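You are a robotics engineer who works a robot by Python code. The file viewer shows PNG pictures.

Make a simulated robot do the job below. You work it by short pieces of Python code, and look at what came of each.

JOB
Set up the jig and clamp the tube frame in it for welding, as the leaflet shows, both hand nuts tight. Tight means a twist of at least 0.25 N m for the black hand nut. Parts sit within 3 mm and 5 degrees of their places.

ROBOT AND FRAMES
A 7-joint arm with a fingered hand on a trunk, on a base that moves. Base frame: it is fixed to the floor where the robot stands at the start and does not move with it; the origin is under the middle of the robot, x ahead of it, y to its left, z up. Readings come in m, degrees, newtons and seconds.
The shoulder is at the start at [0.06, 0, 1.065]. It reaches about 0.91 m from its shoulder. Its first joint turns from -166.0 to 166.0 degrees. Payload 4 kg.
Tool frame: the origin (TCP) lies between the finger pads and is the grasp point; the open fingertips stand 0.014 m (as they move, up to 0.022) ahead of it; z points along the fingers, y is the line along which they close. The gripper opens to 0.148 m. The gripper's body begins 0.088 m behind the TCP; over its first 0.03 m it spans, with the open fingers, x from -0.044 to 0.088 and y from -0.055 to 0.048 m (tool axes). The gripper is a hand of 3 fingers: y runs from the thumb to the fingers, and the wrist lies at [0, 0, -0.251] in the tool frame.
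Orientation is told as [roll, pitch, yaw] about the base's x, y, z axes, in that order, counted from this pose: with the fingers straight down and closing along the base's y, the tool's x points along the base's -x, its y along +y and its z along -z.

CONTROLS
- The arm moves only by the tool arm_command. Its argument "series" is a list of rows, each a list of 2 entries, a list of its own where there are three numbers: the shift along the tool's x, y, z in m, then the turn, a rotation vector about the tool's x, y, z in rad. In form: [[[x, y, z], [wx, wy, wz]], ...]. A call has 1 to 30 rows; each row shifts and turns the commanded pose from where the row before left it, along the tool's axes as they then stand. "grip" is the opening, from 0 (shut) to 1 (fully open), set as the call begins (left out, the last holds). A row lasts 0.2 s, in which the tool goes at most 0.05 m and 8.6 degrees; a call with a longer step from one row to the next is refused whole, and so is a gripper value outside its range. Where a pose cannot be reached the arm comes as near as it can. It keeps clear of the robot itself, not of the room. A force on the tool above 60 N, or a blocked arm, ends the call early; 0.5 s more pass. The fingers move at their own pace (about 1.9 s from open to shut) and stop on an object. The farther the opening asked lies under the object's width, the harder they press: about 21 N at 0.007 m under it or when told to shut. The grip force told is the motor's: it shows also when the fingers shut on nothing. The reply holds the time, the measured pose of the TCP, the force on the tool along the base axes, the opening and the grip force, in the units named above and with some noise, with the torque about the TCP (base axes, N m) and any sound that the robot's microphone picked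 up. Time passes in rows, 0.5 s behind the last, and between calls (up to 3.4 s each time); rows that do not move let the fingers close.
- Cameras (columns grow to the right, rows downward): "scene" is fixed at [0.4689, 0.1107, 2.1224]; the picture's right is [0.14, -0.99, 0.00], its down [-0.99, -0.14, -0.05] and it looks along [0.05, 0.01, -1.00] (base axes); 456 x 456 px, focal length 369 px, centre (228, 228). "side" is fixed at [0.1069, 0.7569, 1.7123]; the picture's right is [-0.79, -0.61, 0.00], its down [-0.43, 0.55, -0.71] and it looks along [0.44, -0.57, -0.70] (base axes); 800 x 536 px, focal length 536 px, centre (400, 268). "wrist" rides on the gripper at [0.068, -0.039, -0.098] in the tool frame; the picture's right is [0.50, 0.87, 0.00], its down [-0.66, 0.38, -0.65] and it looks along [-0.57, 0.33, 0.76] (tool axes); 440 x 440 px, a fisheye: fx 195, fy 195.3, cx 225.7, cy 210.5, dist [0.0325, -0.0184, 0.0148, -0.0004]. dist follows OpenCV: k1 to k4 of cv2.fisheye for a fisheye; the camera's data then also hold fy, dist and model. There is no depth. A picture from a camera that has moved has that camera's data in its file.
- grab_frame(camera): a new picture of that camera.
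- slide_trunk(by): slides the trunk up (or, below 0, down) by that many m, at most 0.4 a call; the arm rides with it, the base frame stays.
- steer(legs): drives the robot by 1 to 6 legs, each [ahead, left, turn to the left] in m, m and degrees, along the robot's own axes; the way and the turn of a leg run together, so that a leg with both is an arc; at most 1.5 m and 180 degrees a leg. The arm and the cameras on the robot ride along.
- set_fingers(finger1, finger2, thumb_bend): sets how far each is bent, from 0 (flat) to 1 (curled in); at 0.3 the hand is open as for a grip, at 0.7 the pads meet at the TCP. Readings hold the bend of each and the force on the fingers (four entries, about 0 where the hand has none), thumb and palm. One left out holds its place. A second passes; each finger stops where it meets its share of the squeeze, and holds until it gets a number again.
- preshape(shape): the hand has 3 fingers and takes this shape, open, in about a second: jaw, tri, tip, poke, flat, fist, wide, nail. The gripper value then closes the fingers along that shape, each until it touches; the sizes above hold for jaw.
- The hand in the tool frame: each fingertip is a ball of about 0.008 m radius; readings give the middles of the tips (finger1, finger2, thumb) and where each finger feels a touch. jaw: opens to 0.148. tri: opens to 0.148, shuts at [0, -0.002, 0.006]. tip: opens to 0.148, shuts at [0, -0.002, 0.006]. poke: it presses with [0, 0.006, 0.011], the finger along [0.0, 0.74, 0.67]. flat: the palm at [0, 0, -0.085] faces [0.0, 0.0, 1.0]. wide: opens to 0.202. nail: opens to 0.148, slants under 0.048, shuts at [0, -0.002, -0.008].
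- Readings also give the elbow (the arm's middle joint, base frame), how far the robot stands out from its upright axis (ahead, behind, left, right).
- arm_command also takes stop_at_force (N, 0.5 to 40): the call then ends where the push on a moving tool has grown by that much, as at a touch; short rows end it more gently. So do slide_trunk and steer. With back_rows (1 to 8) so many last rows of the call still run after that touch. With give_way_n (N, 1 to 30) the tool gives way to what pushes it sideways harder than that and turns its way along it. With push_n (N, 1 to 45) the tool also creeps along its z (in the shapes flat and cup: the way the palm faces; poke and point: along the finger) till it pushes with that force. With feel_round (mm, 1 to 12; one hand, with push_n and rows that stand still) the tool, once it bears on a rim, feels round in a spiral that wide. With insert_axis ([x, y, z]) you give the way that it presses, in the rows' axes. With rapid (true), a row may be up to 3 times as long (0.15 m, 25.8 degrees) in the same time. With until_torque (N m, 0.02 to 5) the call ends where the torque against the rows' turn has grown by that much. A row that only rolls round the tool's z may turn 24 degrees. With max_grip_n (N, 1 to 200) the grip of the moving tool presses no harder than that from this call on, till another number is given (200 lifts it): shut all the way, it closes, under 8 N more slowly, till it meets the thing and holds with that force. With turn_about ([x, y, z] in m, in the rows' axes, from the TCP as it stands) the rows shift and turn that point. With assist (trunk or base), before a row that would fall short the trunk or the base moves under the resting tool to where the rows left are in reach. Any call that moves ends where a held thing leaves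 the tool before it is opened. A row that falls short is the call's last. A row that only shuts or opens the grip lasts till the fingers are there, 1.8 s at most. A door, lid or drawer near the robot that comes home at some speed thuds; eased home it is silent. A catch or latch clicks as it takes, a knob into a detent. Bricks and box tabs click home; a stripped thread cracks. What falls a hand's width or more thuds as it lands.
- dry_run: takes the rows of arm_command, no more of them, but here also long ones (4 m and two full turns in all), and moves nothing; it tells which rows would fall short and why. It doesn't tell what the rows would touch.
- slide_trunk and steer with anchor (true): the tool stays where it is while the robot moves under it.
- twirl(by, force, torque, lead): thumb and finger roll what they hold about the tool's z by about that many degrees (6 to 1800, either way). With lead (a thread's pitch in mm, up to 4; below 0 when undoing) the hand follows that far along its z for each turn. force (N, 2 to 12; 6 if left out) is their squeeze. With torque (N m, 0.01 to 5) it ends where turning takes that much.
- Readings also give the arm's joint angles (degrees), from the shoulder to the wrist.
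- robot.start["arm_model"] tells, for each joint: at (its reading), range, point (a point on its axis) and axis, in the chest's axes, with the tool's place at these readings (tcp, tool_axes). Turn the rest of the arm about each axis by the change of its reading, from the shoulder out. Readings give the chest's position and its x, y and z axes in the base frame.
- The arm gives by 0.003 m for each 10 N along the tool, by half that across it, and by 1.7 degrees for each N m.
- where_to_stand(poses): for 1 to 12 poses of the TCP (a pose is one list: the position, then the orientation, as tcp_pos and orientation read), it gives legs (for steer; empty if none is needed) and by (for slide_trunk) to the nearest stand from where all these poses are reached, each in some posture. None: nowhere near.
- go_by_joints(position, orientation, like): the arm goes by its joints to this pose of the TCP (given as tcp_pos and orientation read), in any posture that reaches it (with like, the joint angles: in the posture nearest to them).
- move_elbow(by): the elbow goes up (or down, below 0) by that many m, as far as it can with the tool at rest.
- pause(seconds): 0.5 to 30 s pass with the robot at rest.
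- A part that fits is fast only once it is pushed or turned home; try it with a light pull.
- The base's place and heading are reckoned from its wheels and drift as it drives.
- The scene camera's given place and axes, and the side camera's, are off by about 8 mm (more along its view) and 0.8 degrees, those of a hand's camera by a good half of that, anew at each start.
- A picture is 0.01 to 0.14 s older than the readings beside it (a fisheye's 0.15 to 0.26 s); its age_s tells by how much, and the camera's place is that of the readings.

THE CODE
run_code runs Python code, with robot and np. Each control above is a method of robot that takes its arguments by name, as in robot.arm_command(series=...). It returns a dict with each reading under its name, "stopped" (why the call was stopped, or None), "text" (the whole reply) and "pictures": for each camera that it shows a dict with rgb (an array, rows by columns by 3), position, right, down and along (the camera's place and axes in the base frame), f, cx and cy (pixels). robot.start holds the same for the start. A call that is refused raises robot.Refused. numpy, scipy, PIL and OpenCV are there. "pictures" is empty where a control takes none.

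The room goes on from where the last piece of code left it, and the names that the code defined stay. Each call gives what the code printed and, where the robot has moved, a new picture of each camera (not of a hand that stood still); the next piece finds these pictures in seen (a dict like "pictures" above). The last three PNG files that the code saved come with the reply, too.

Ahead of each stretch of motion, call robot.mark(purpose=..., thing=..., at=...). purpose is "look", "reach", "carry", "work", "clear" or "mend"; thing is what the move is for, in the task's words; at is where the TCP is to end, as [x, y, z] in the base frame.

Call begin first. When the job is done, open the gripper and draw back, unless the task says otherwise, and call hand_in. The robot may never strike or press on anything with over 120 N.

Request:
begin()

```text
The code runs in /workdir/runs/start0.
t: 0.0
tcp_pos: [0.3209, -0.0385, 1.1959]
orientation: [0.0, 0.0, 0.0]
contact_force: [-0.2, -0.7, -0.1]
ft_torque: [0.03, 0.01, -0.02]
gripper_width: 0.1476
gripper_force: 0.1
shape: jaw
bend: [0.3, 0.3, 0.3]
finger forces: [0.0, 0.1, 0.0, 0.1, 0.0, 0.0]
fingertips: [[0.0714, 0.0413, 0.006], [-0.0707, 0.0402, 0.0063], [-0.0006, -0.0819, 0.0056]]
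joint angles: [-0.9, -16.1, -6.8, 103.9, -1.9, 92.1, -95.8]
elbow: [-0.0009, -0.0048, 1.3981]
trunk travel left (down, up): [-0.5, 0.09]
robot x, y, heading: [-0.0026, -0.0018, 0.1]
stands out: [0.404, 0.285, 0.328, 0.261]
chest position: [0.0005, -0.0003, 1.0654]
chest axes: [[1.0, 0.0, 0.0], [0.0, 1.0, -0.0001], [0.0, 0.0001, 1.0]]
at 0 s; pictures: scene, wrist, side
```

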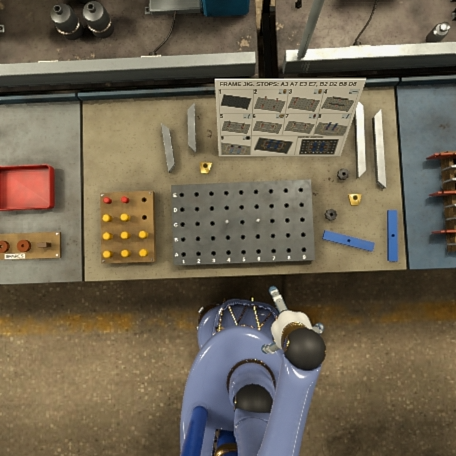

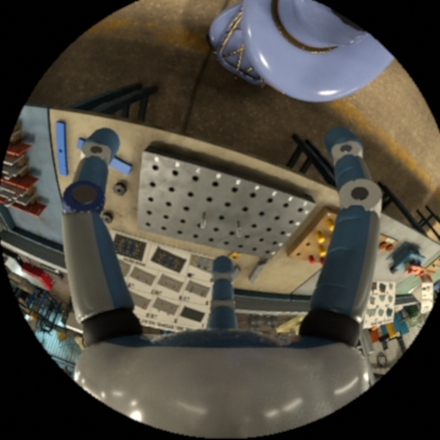

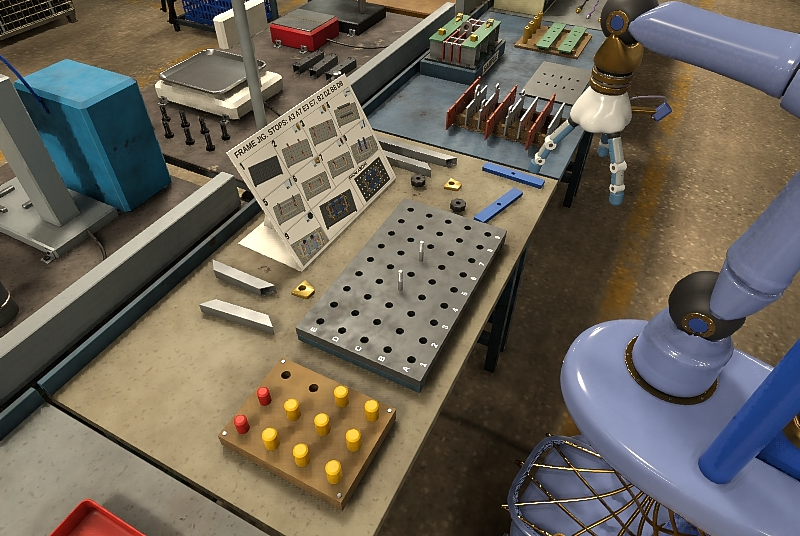

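```python
from PIL import Image
import cv2, os
print(os.getcwd())
P=robot.start['pictures']
for k,v in P.items():
    print(k,{a:(b if a!='rgb' else b.shape) for a,b in v.items()})
print(robot.start['arm_model'])
def crop(img,x0,y0,x1,y1,s,name):
    im=Image.fromarray(img).crop((x0,y0,x1,y1)).resize((int((x1-x0)*s),int((y1-y0)*s)),Image.LANCZOS); im.save(name)
crop(P['scene']['rgb'],205,70,375,165,7,'a.png')
crop(P['side']['rgb'],215,65,405,280,5,'b.png')
crop(P['scene']['rgb'],85,70,415,285,4,'c.png')
```

```text
/workdir/runs/start0
scene {'position': array([0.4689, 0.1107, 2.1224]), 'right': array([ 0.1384, -0.9904,  0.    ]), 'down': array([-0.9889, -0.1382, -0.054 ]), 'along': array([ 0.0535,  0.0075, -0.9985]), 'f': 369.2, 'cx': 228.0, 'cy': 228.0, 'age_s': 0.034, 'rgb': (456, 456, 3)}
wrist {'position': array([ 0.2528, -0.0786,  1.2942]), 'right': array([-4.994e-01,  8.664e-01, -2.000e-04]), 'down': array([0.6552, 0.3778, 0.6542]), 'along': array([ 0.5668,  0.3266, -0.7564]), 'f': 195.0, 'cx': 225.7, 'cy': 210.5, 'fy': 195.3, 'dist': array([ 0.0325, -0.0184,  0.0148, -0.0004]), 'model': 'fisheye', 'age_s': 0.173, 'rgb': (440, 440, 3)}
side {'position': array([0.1069, 0.7569, 1.7123]), 'right': array([-0.7919, -0.6106,  0.    ]), 'down': array([-0.4273,  0.5541, -0.7144]), 'along': array([ 0.4362, -0.5658, -0.6997]), 'f': 535.6, 'cx': 400.0, 'cy': 268.0, 'age_s': 0.027, 'rgb': (536, 800, 3)}
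{'at': [-0.88, -16.1, -6.83, 103.89, -1.89, 92.11, -95.76], 'range': [[-164.0, 164.0], [-84.0, 118.0], [-147.0, 147.0], [2.0, 147.0], [-164.0, 164.0], [-115.0, 115.0], [-172.0, 172.0]], 'point': [[0.06, -0.0001, -0.1617], [0.06, -0.0001, 0.0002], [0.032, -0.0005, 0.0972], [0.0016, -0.0053, 0.3337], [0.1031, -0.0168, 0.3739], [0.3217, -0.0388, 0.382], [0.3217, -0.0388, 0.312]], 'axis': [[0.0, 0.0001, -1.0], [-0.0153, 0.9999, 0.0001], [-0.2772, -0.0043, 0.9608], [0.099, 0.9945, 0.033], [0.9943, -0.1002, 0.0366], [0.1002, 0.995, 0.0], [-0.0002, 0.0, -1.0]], 'slides': [False, False, False, False, False, False, False], 'tcp': [0.3217, -0.0388, 0.1313], 'tool_axes': [[-1.0, -0.0001, 0.0002], [-0.0001, 1.0, 0.0], [-0.0002, 0.0, -1.0]]}
at 0 s; pictures: a.png, b.png, c.png
```

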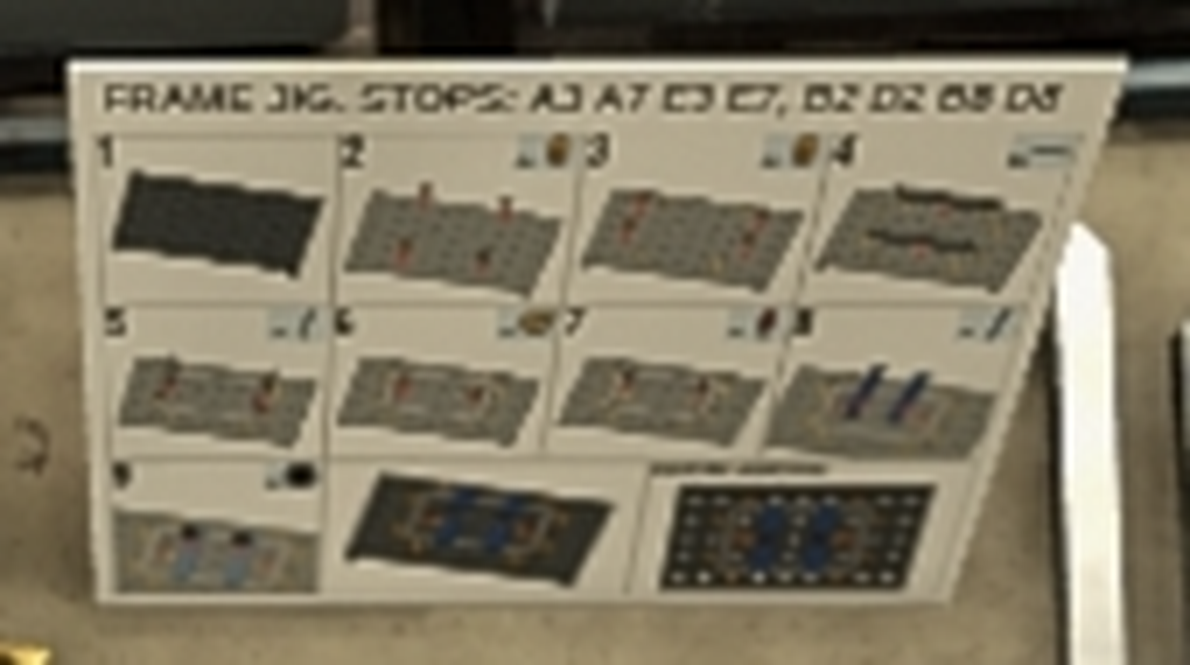

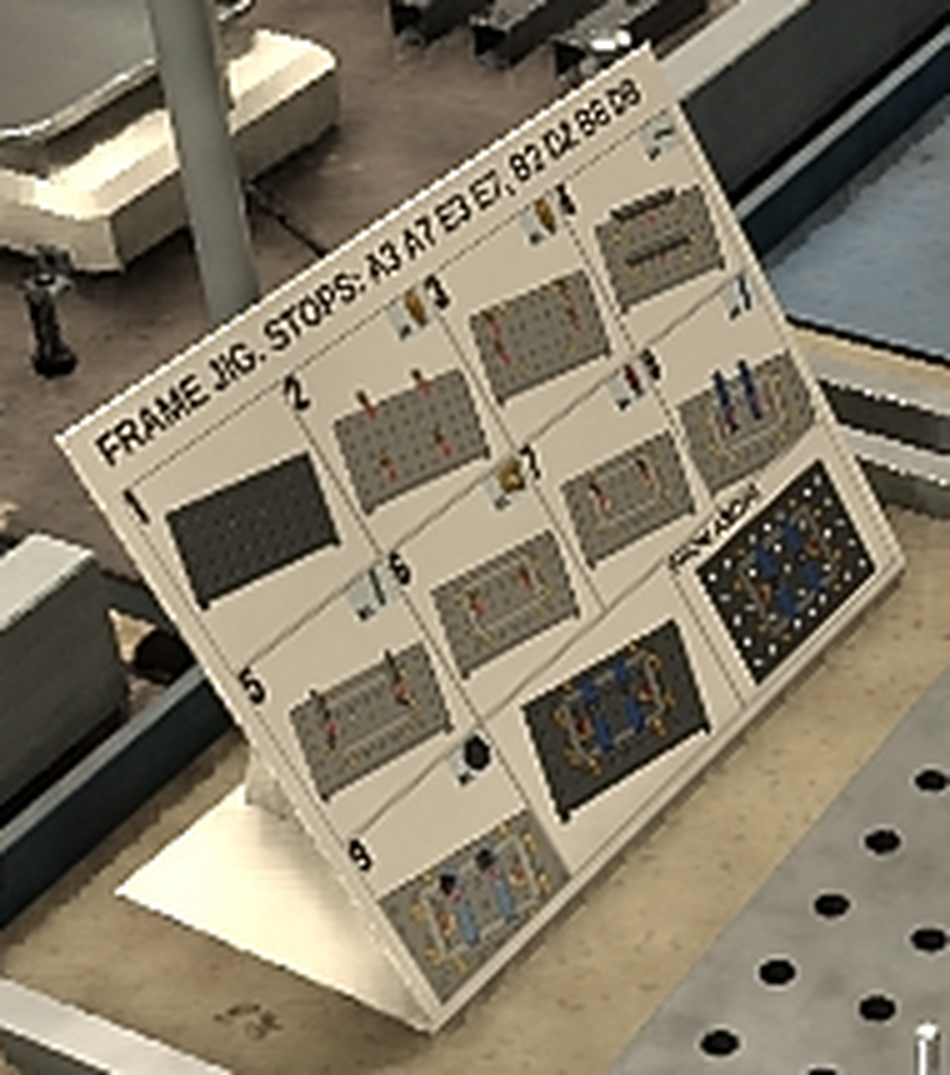

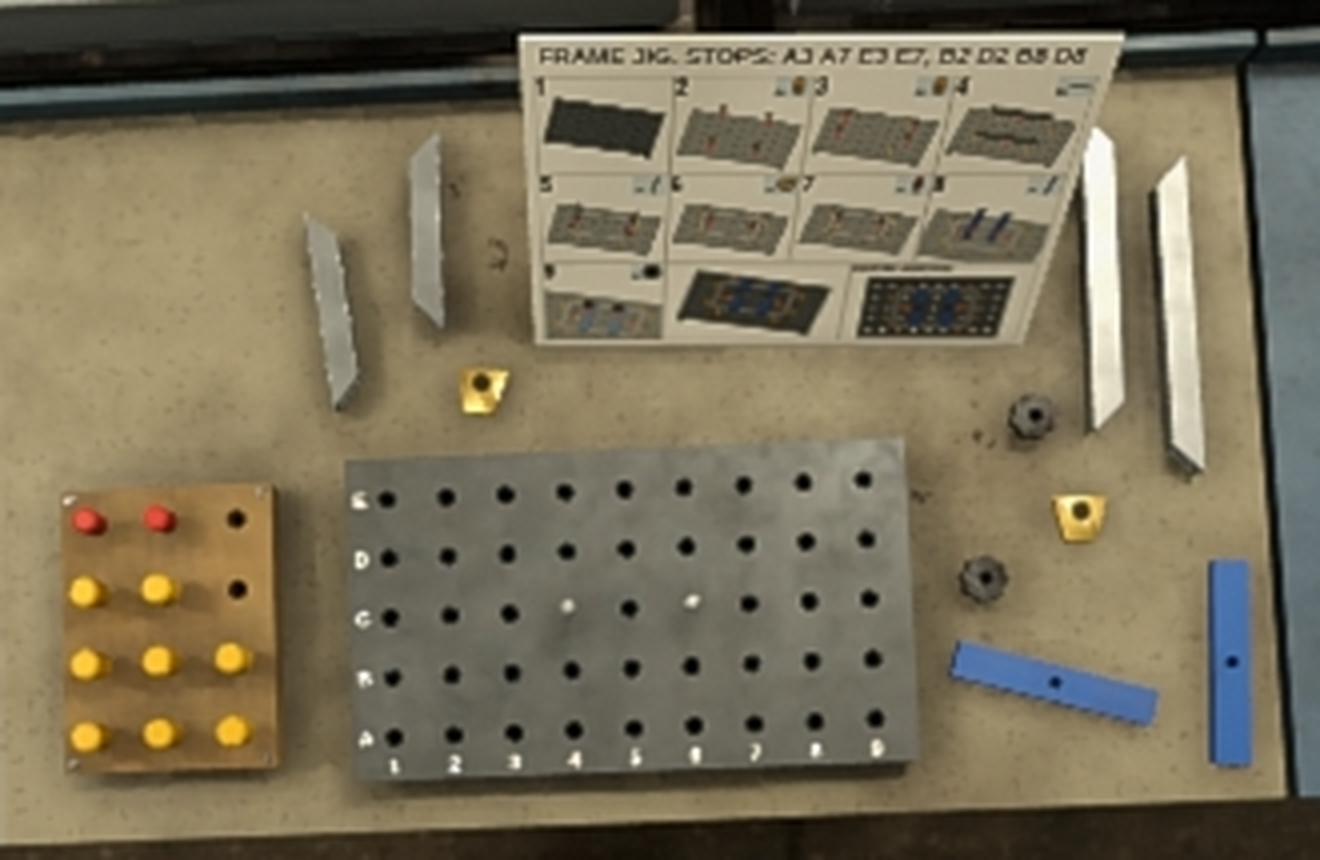

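```python
def avg(cam,n=12):
    fs=[robot.grab_frame(camera=cam) for i in range(n)]
    ps=[f['pictures'][cam] for f in fs]
    d=dict(ps[-1]); d['rgb']=np.mean([p['rgb'].astype(float) for p in ps],0)
    d['std']=np.std([p['rgb'].astype(float) for p in ps],0).mean()
    d['r']=fs[-1]
    return d
S0=avg('scene',16); D0=avg('side',16); W0=avg('wrist',8)
print(S0['std'],D0['std'],W0['std'], S0['r']['text'])
def u8(a): return np.clip(a,0,255).astype(np.uint8)
def warp(img,quad,W,H):
    M=cv2.getPerspectiveTransform(np.float32([[0,0],[W,0],[W,H],[0,H]]),np.float32(quad))
    return u8(cv2.warpPerspective(img.astype(np.float32),M,(W,H),flags=cv2.INTER_CUBIC|cv2.WARP_INVERSE_MAP))
Image.fromarray(warp(D0['rgb'],[[226,152],[344,73],[395.5,177.5],[301,271]],1500,1060)).save('a.png')
Image.fromarray(warp(S0['rgb'],[[214.5,78.5],[366,78],[340,156],[218.5,156]],1500,1060)).save('b.png')
crop(u8(D0['rgb']),180,130,570,520,3.5,'c.png')
```

```text
0.72793620177875 0.7481213185334169 1.6544574374204317 taken
at 0 s; pictures: a.png, b.png, c.png
```

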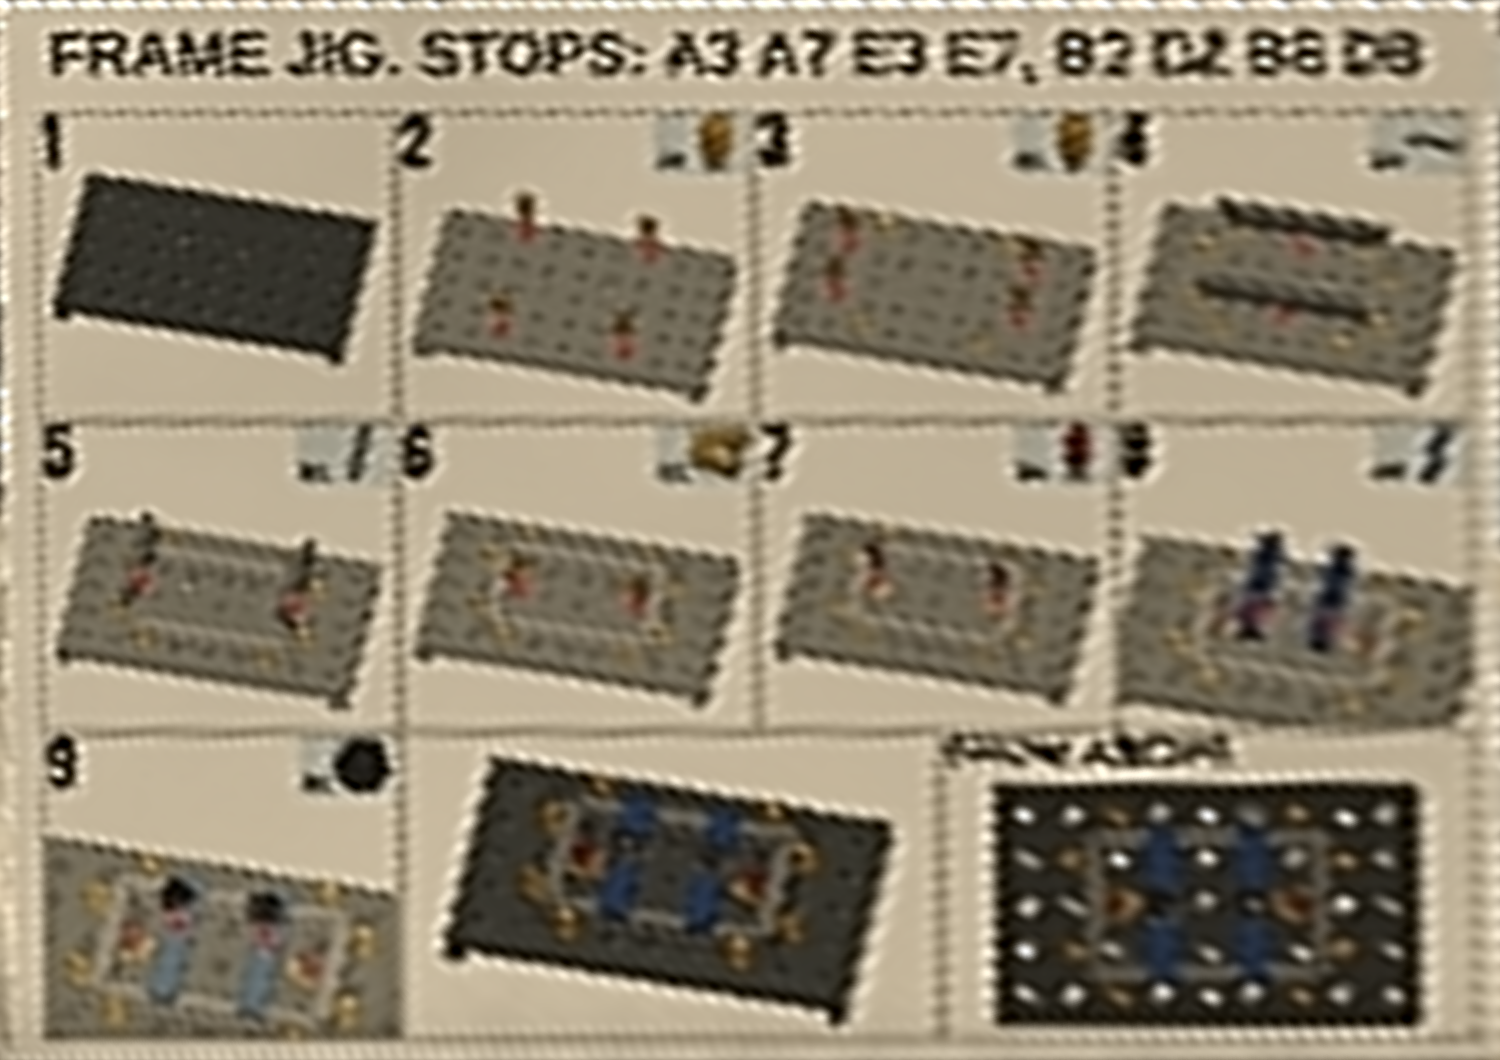

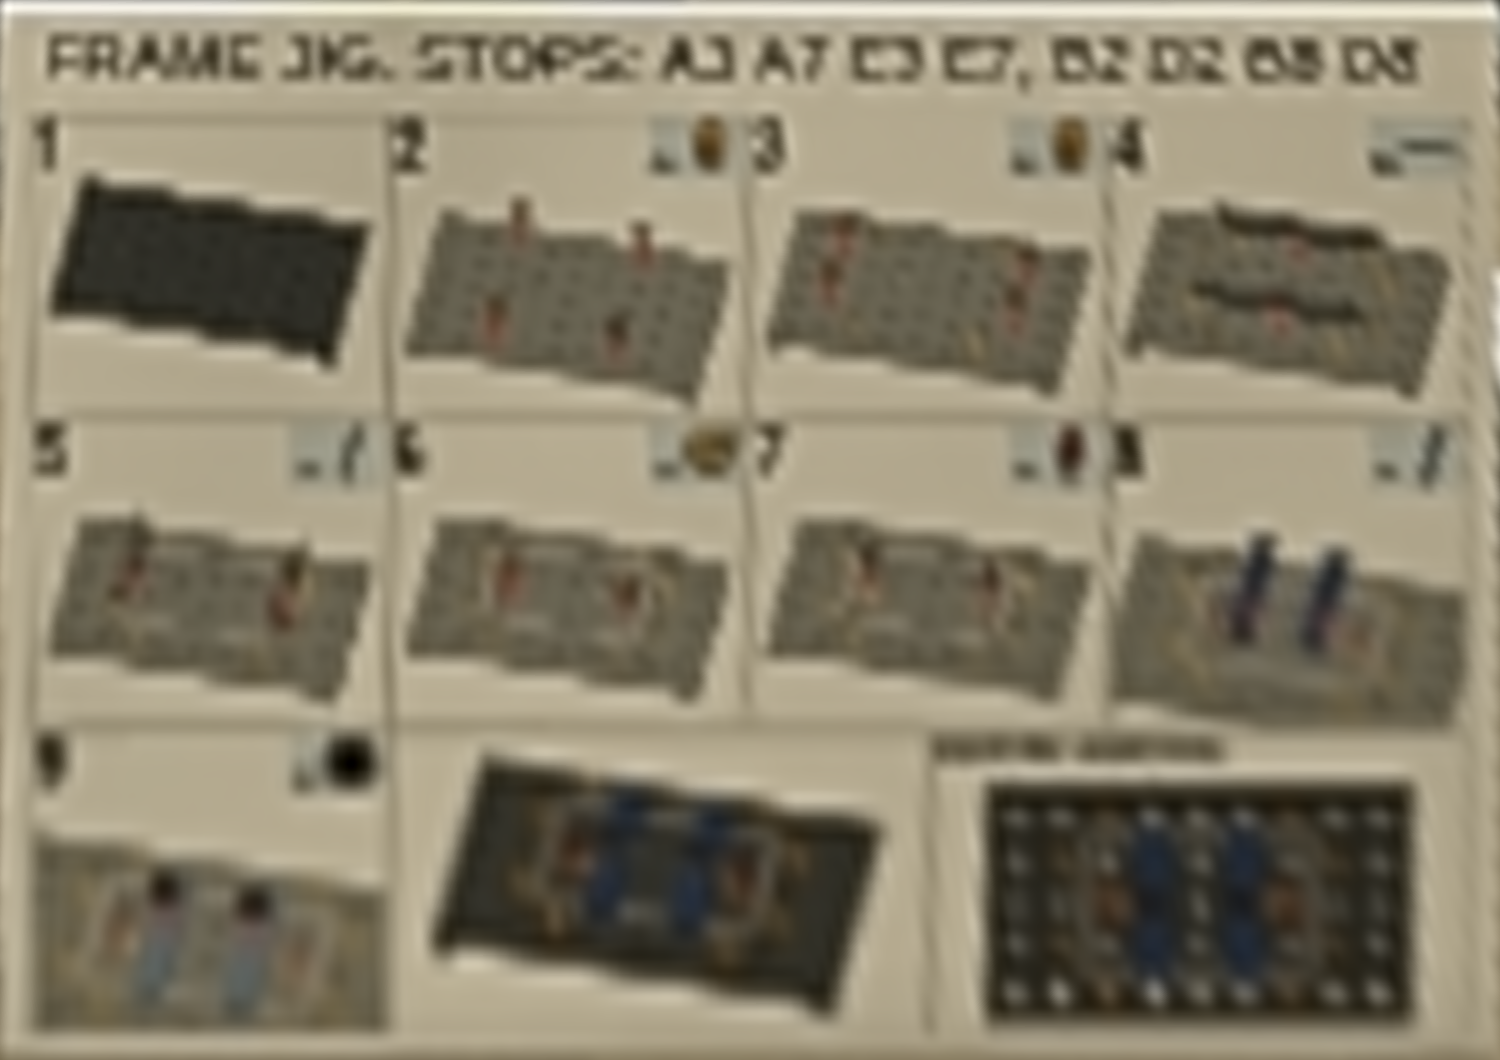

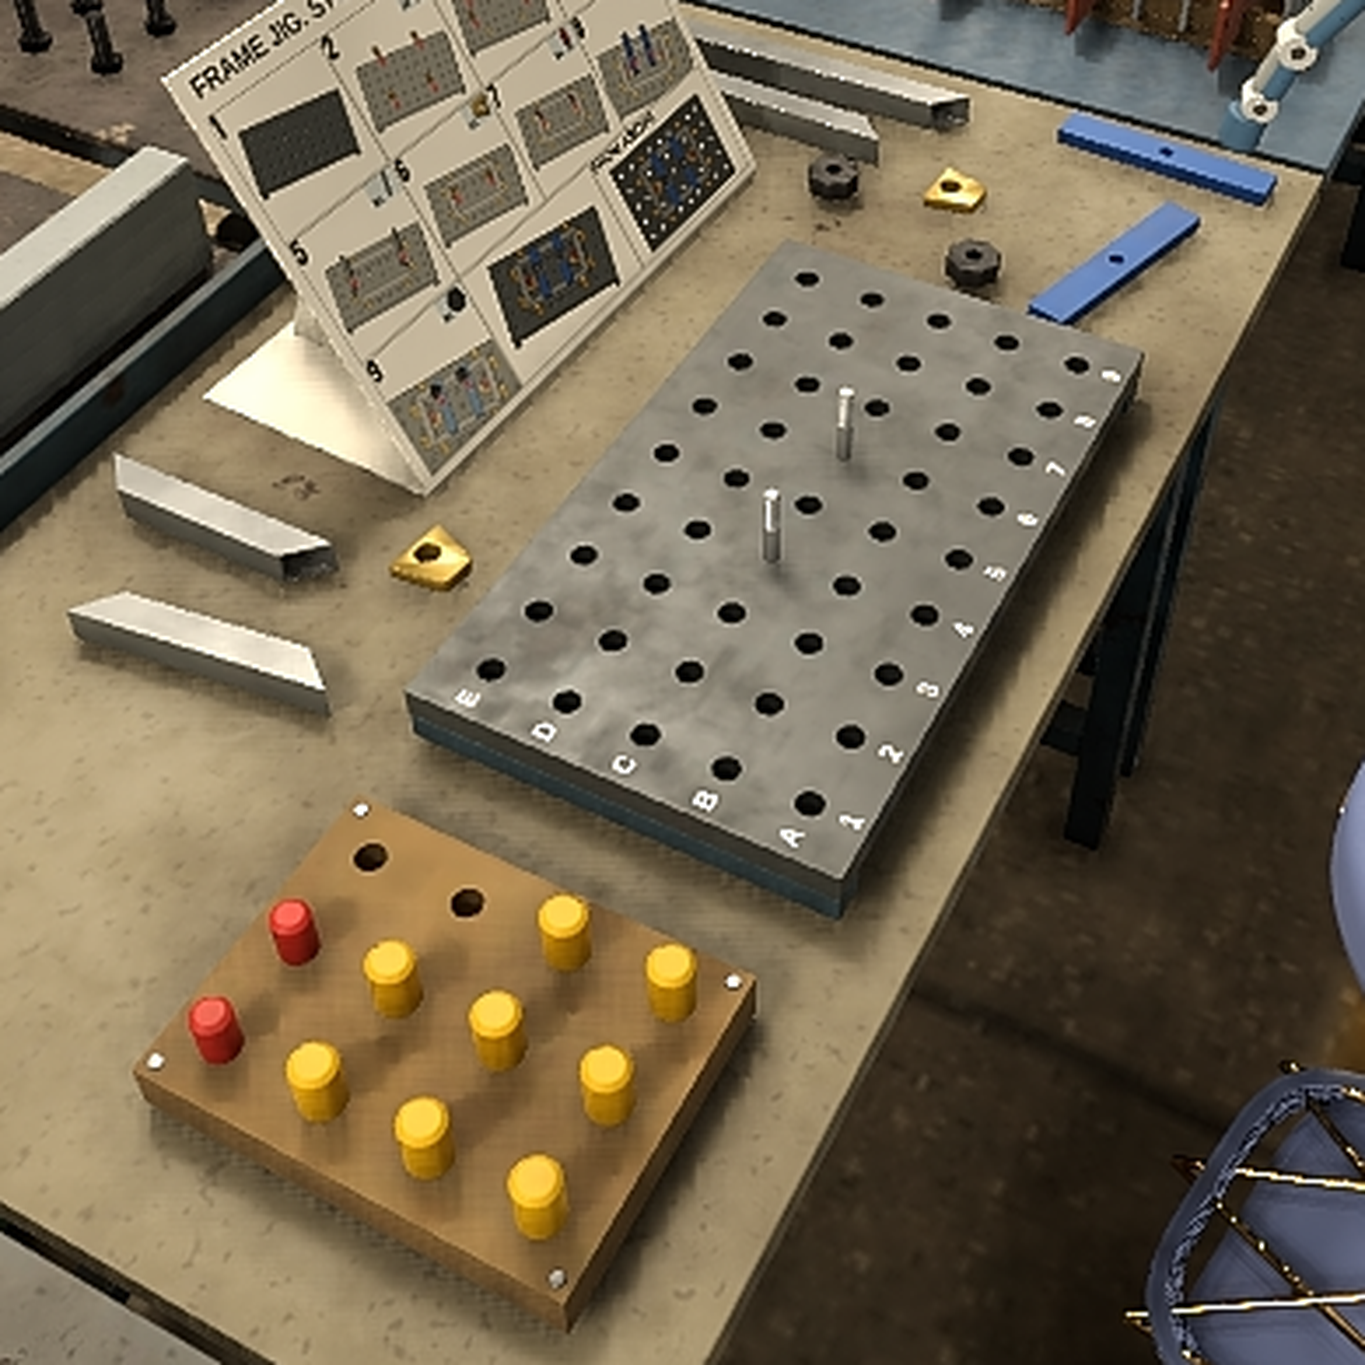

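```python
from scipy.optimize import least_squares
from scipy.spatial.transform import Rotation as Rot
def camR(c): 
    R=np.stack([c['right'],c['down'],c['along']],1).astype(float)
    U,_,Vt=np.linalg.svd(R); return U@Vt
def proj(c,X):
    X=np.atleast_2d(X); p=(X-c['position'])@camR(c)
    if c.get('model')=='fisheye':
        r=np.hypot(p[:,0],p[:,1]); th=np.arctan2(r,p[:,2]); k=c['dist']
        td=th*(1+k[0]*th**2+k[1]*th**4+k[2]*th**6+k[3]*th**8)
        return np.stack([c['cx']+c['f']*td*p[:,0]/r,c['cy']+c['fy']*td*p[:,1]/r],1)
    return np.stack([c['cx']+c['f']*p[:,0]/p[:,2],c['cy']+c['f']*p[:,1]/p[:,2]],1)
def ray(c,uv):
    uv=np.atleast_2d(np.array(uv,float))
    if c.get('model')=='fisheye':
        a=(uv[:,0]-c['cx'])/c['f']; b=(uv[:,1]-c['cy'])/c['fy']; td=np.hypot(a,b); th=td.copy(); k=c['dist']
        for i in range(20): th=td/(1+k[0]*th**2+k[1]*th**4+k[2]*th**6+k[3]*th**8)
        d=np.stack([np.sin(th)*a/td,np.sin(th)*b/td,np.cos(th)],1)
    else:
        d=np.stack([(uv[:,0]-c['cx'])/c['f'],(uv[:,1]-c['cy'])/c['f'],np.ones(len(uv))],1)
    d=d@camR(c).T; return d/np.linalg.norm(d,axis=1)[:,None]
def onz(c,uv,z):
    d=ray(c,uv); t=(z-c['position'][2])/d[:,2]; return c['position']+d*t[:,None]
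def tri(obs):
    A=np.zeros((3,3)); b=np.zeros(3)
    for c,uv in obs:
        d=ray(c,uv)[0]; M=np.eye(3)-np.outer(d,d); A+=M; b+=M@c['position']
    return np.linalg.solve(A,b)
def dark_c(img,uv,r,it=3):
    g=img.astype(float).mean(2); u,v=uv
    for i in range(it):
        x0,y0=int(round(u)),int(round(v)); R=int(np.ceil(r))+1
        yy,xx=np.mgrid[y0-R:y0+R+1,x0-R:x0+R+1]; p=g[y0-R:y0+R+1,x0-R:x0+R+1]
        d=np.hypot(xx-u,yy-v); bg=np.median(p[(d>r-1)&(d<r+1)]); lo=p[d<r].min()
        w=np.clip((bg-p)/(bg-lo+1e-6)-0.15,0,0.7)*(d<r)
        u,v=(w*xx).sum()/w.sum(),(w*yy).sum()/w.sum()
    return np.array([u,v])
names=[(r,c) for r in range(5) for c in range(9) if not (r==2 and c in(3,5))]
def grid_from(img,corners,rad):
    H=cv2.getPerspectiveTransform(np.float32([[0,0],[0,8],[4,8],[4,0]]),np.float32(corners))
    g=cv2.perspectiveTransform(np.float32([names]),H)[0]
    return np.array([dark_c(img,p,rad) for p in g])
hs=grid_from(S0['rgb'],[[85+394/4-.5,70+737/4-.5],[85+875/4-.5,70+718/4-.5],[85+863/4-.5,70+480/4-.5],[85+387/4-.5,70+499/4-.5]],4.2)
hd=grid_from(D0['rgb'],[[180+810/3.5-.5,130+803/3.5-.5],[180+1077/3.5-.5,130+364/3.5-.5],[180+807/3.5-.5,130+278/3.5-.5],[180+491/3.5-.5,130+670/3.5-.5]],6.5)
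X=np.array([tri([(S0,a+.5),(D0,b+.5)]) for a,b in zip(hs,hd)])
np.set_printoptions(precision=4,suppress=True,linewidth=160)
for n,x in zip(names,X):
    if n[0] in(0,4) and n[1] in (0,4,8): print(n,x)
print(np.linalg.norm(X[0]-X[8])/8,np.linalg.norm(X[0]-X[-9])/4)
pw=proj(W0,X)
im=cv2.resize(u8(W0['rgb']),None,fx=3,fy=3,interpolation=cv2.INTER_CUBIC)
for p in pw: cv2.circle(im,(int(p[0]*3),int(p[1]*3)),2,(255,0,0),-1)
Image.fromarray(im).save('a.png')
```

```text
(0, 0) [0.4404 0.2631 0.8878]
(0, 4) [0.4759 0.0658 0.8897]
(0, 8) [ 0.5121 -0.1324  0.8898]
(4, 0) [0.6374 0.3002 0.8893]
(4, 4) [0.6734 0.1024 0.8898]
(4, 8) [ 0.71   -0.0959  0.8891]
0.05024673860682269 0.05009880861664522
at 0 s; pictures: a.png
```

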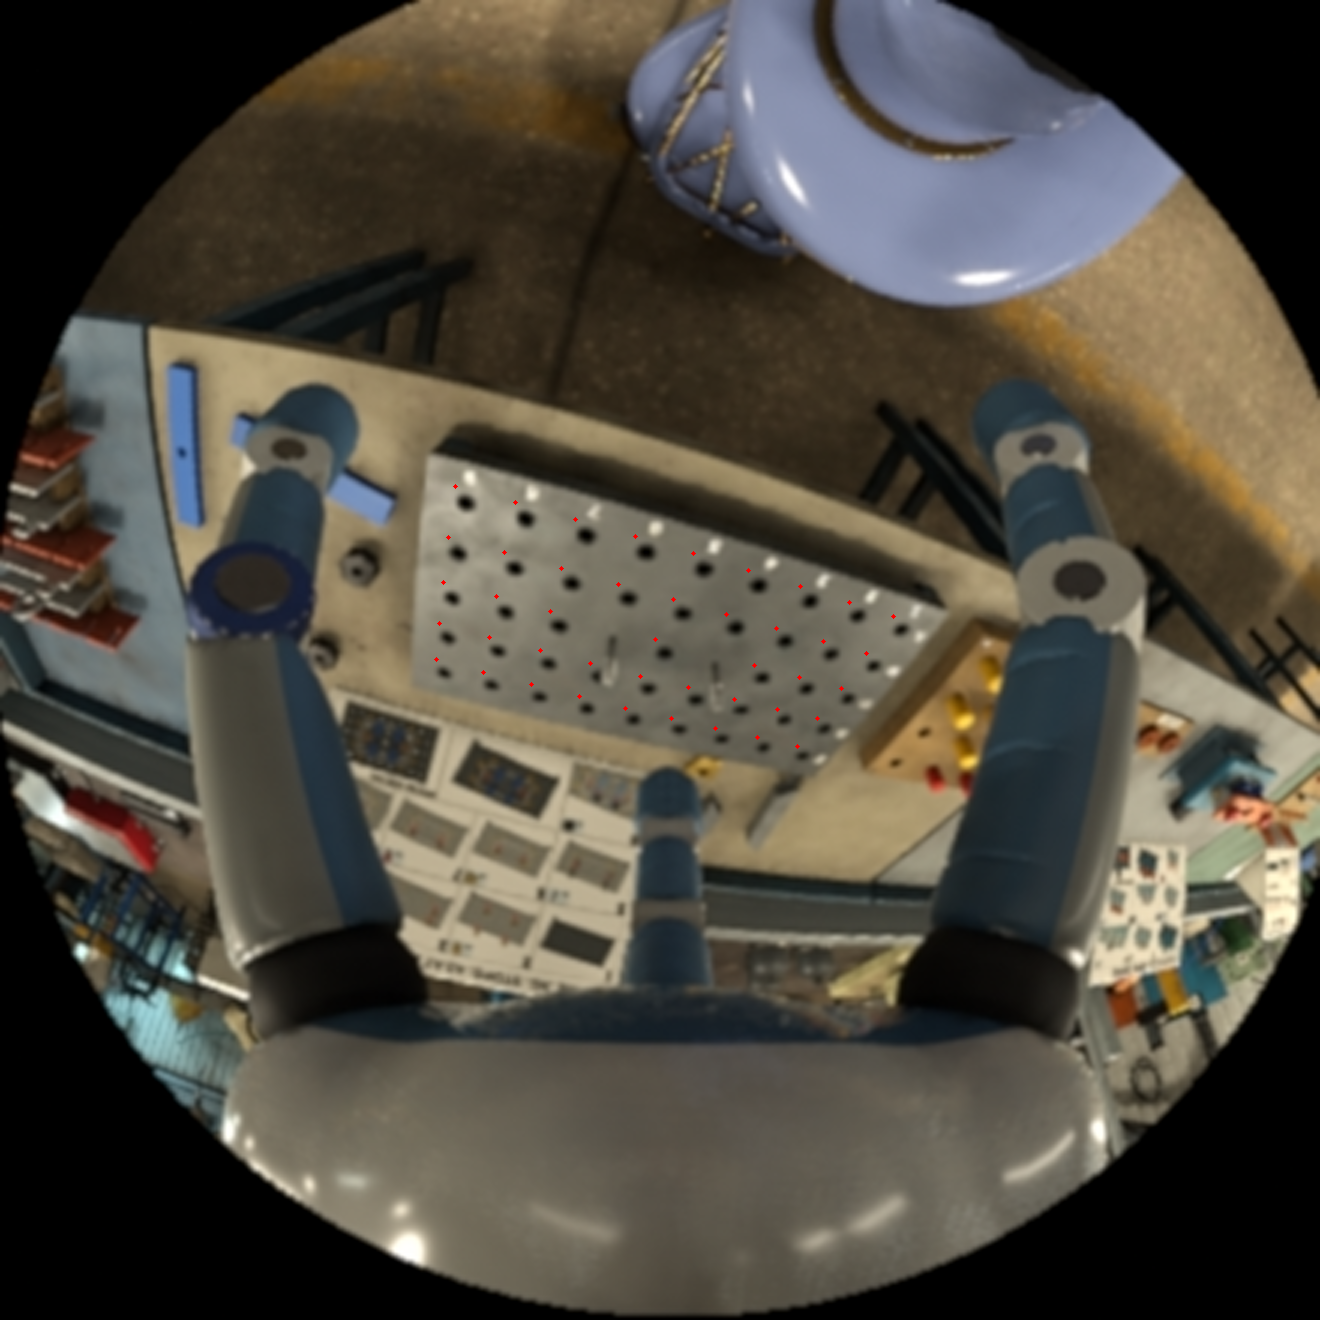

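```python
G=np.array([[(c-4)*0.05,(r-2)*0.05,0] for r,c in names])   # plate frame: u along 1..9, v along A..E
hw=np.array([dark_c(W0['rgb'],p+np.array([2.8,4.3]),4) for p in pw-0.5+0.5])
print(np.round(hw-pw,1).T)
def toolR(ori):
    return Rot.from_euler('xyz',ori,degrees=True).as_matrix()@np.diag([-1,1,-1.])
print(robot.start.keys()); print(W0['r'].keys())
Rt=toolR(robot.start['orientation'])
print(Rt.T@(W0['position']-np.array(robot.start['tcp_pos'])), Rt.T@camR(W0))
for i in range(5):
    f=robot.grab_frame(camera='wrist'); c=f['pictures']['wrist']; print(c['position'],c['right'],c['along'])
```

```text
[[2.2 2.4 2.7 2.8 3.  3.1 3.1 3.1 3.1 2.  2.1 2.5 2.7 2.7 2.8 2.9 2.9 2.8 1.7 2.  2.1 2.6 2.7 2.7 2.6 1.6 1.8 1.9 2.1 2.2 1.4 2.3 2.4 2.4 1.4 1.5 1.6 2.2 2.
  2.1 2.2 2.2 2.2]
 [3.9 4.1 4.4 4.6 4.7 4.8 5.  5.1 5.1 3.6 3.6 3.9 4.1 4.4 4.4 4.6 4.8 5.  3.1 3.4 3.6 4.1 4.3 4.7 4.8 3.  3.  3.2 3.5 3.7 3.8 4.  4.1 4.4 2.8 2.8 2.9 3.  3.4
  3.5 3.6 3.7 4.1]]
dict_keys(['stopped', 'text', 't', 'tcp_pos', 'orientation', 'contact_force', 'ft_torque', 'gripper_width', 'gripper_force', 'shape', 'bend', 'finger forces', 'fingertips', 'joint angles', 'elbow', 'trunk travel left (down, up)', 'robot x, y, heading', 'stands out', 'chest position', 'chest axes', 'pictures', 'arm_model'])
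dict_keys(['stopped', 'text', 'taken', 'pictures'])
[ 0.0681 -0.0401 -0.0983] [[ 0.4994 -0.6552 -0.5668]
 [ 0.8664  0.3778  0.3266]
 [ 0.0002 -0.6542  0.7563]]
[ 0.2528 -0.0786  1.2942] [-0.4994  0.8664 -0.0002] [ 0.5668  0.3266 -0.7564]
[ 0.2528 -0.0786  1.2942] [-0.4994  0.8664 -0.0002] [ 0.5668  0.3266 -0.7564]
[ 0.2528 -0.0786  1.2942] [-0.4994  0.8664 -0.0002] [ 0.5668  0.3266 -0.7564]
[ 0.2528 -0.0786  1.2942] [-0.4994  0.8664 -0.0002] [ 0.5668  0.3266 -0.7564]
[ 0.2528 -0.0786  1.2942] [-0.4994  0.8664 -0.0002] [ 0.5668  0.3266 -0.7564]
at 0 s; pictures: none, as the robot has not moved
```

```python
def corr(c,p):
    d=dict(c); R=camR(c); d['position']=np.array(c['position'])+R@p[:3]; R2=R@Rot.from_rotvec(p[3:6]).as_matrix()
    d['right'],d['down'],d['along']=R2[:,0],R2[:,1],R2[:,2]; return d
def plateT(p):
    a=p[3]; u=np.array([np.sin(a),-np.cos(a),0]); v=np.array([np.cos(a),np.sin(a),0]); return np.array(p[:3]),np.stack([u,v,[0,0,1]],1)
WV=[(W0,G,hw)]
def resid(x):
    o,R=plateT(x[:4]); r=[]
    r.append((proj(corr(S0,x[4:10]),o+G@R.T)-(hs+.5)).ravel()/0.15)
    r.append((proj(corr(D0,x[10:16]),o+G@R.T)-(hd+.5)).ravel()/0.15)
    for c,g,h in WV: r.append((proj(corr(c,x[16:22]),o+g@R.T)-(h+.5)).ravel()/0.3)
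    r.append(x[4:10]/np.array([.006,.006,.01,.009,.009,.009])); r.append(x[10:16]/np.array([.006,.006,.01,.009,.009,.009])); r.append(x[16:22]/np.array([.003,.003,.005,.005,.005,.005]))
    return np.concatenate(r)
x0=np.zeros(22); x0[:4]=[0.575,0.084,0.889,0.18]
sol=least_squares(resid,x0,loss='soft_l1'); xs=sol.x
print(xs[:4],np.degrees(xs[3])); print(xs[4:].reshape(3,6))
rr=resid(xs); print([np.std(rr[i*86:(i+1)*86]) for i in range(3)])
print(np.sqrt(np.diag(np.linalg.inv(sol.jac.T@sol.jac)))[:4])
# cameras in plate frame
def inplate(c,x):
    o,R=plateT(x[:4]); d=dict(c); d['position']=R.T@(c['position']-o)
    for k in('right','down','along'): d[k]=R.T@c[k]
    return d
SP=inplate(corr(S0,xs[4:10]),xs); DP=inplate(corr(D0,xs[10:16]),xs)
def ortho(c,img,u0,u1,v0,v1,z,s):
    W=int((u1-u0)*s);H=int((v1-v0)*s)
    uu,vv=np.meshgrid(u0+(np.arange(W)+.5)/s,v1-(np.arange(H)+.5)/s)
    p=proj(c,np.stack([uu.ravel(),vv.ravel(),np.full(uu.size,z)],1))-.5
    return u8(cv2.remap(img.astype(np.float32),p[:,0].reshape(H,W).astype(np.float32),p[:,1].reshape(H,W).astype(np.float32),cv2.INTER_CUBIC))
crop(u8(D0['rgb']),370,130,560,240,8,'a.png')
crop(u8(S0['rgb']),310,90,410,270,8,'b.png')
crop(u8(D0['rgb']),190,240,330,350,10,'c.png')
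```

```text
[0.577  0.0987 0.8989 0.1797] 10.29349292834773
[[ 0.0024 -0.007  -0.0065  0.0103 -0.019  -0.0013]
 [ 0.0006  0.0055 -0.003   0.003   0.0047 -0.0013]
 [ 0.0001 -0.0004 -0.001  -0.0021  0.0061  0.0056]]
[np.float64(0.35414637151403305), np.float64(0.33472731033519953), np.float64(0.4373402600216808)]
[0.0033 0.0035 0.0039 0.0047]
at 0 s; pictures: a.png, b.png, c.png
```

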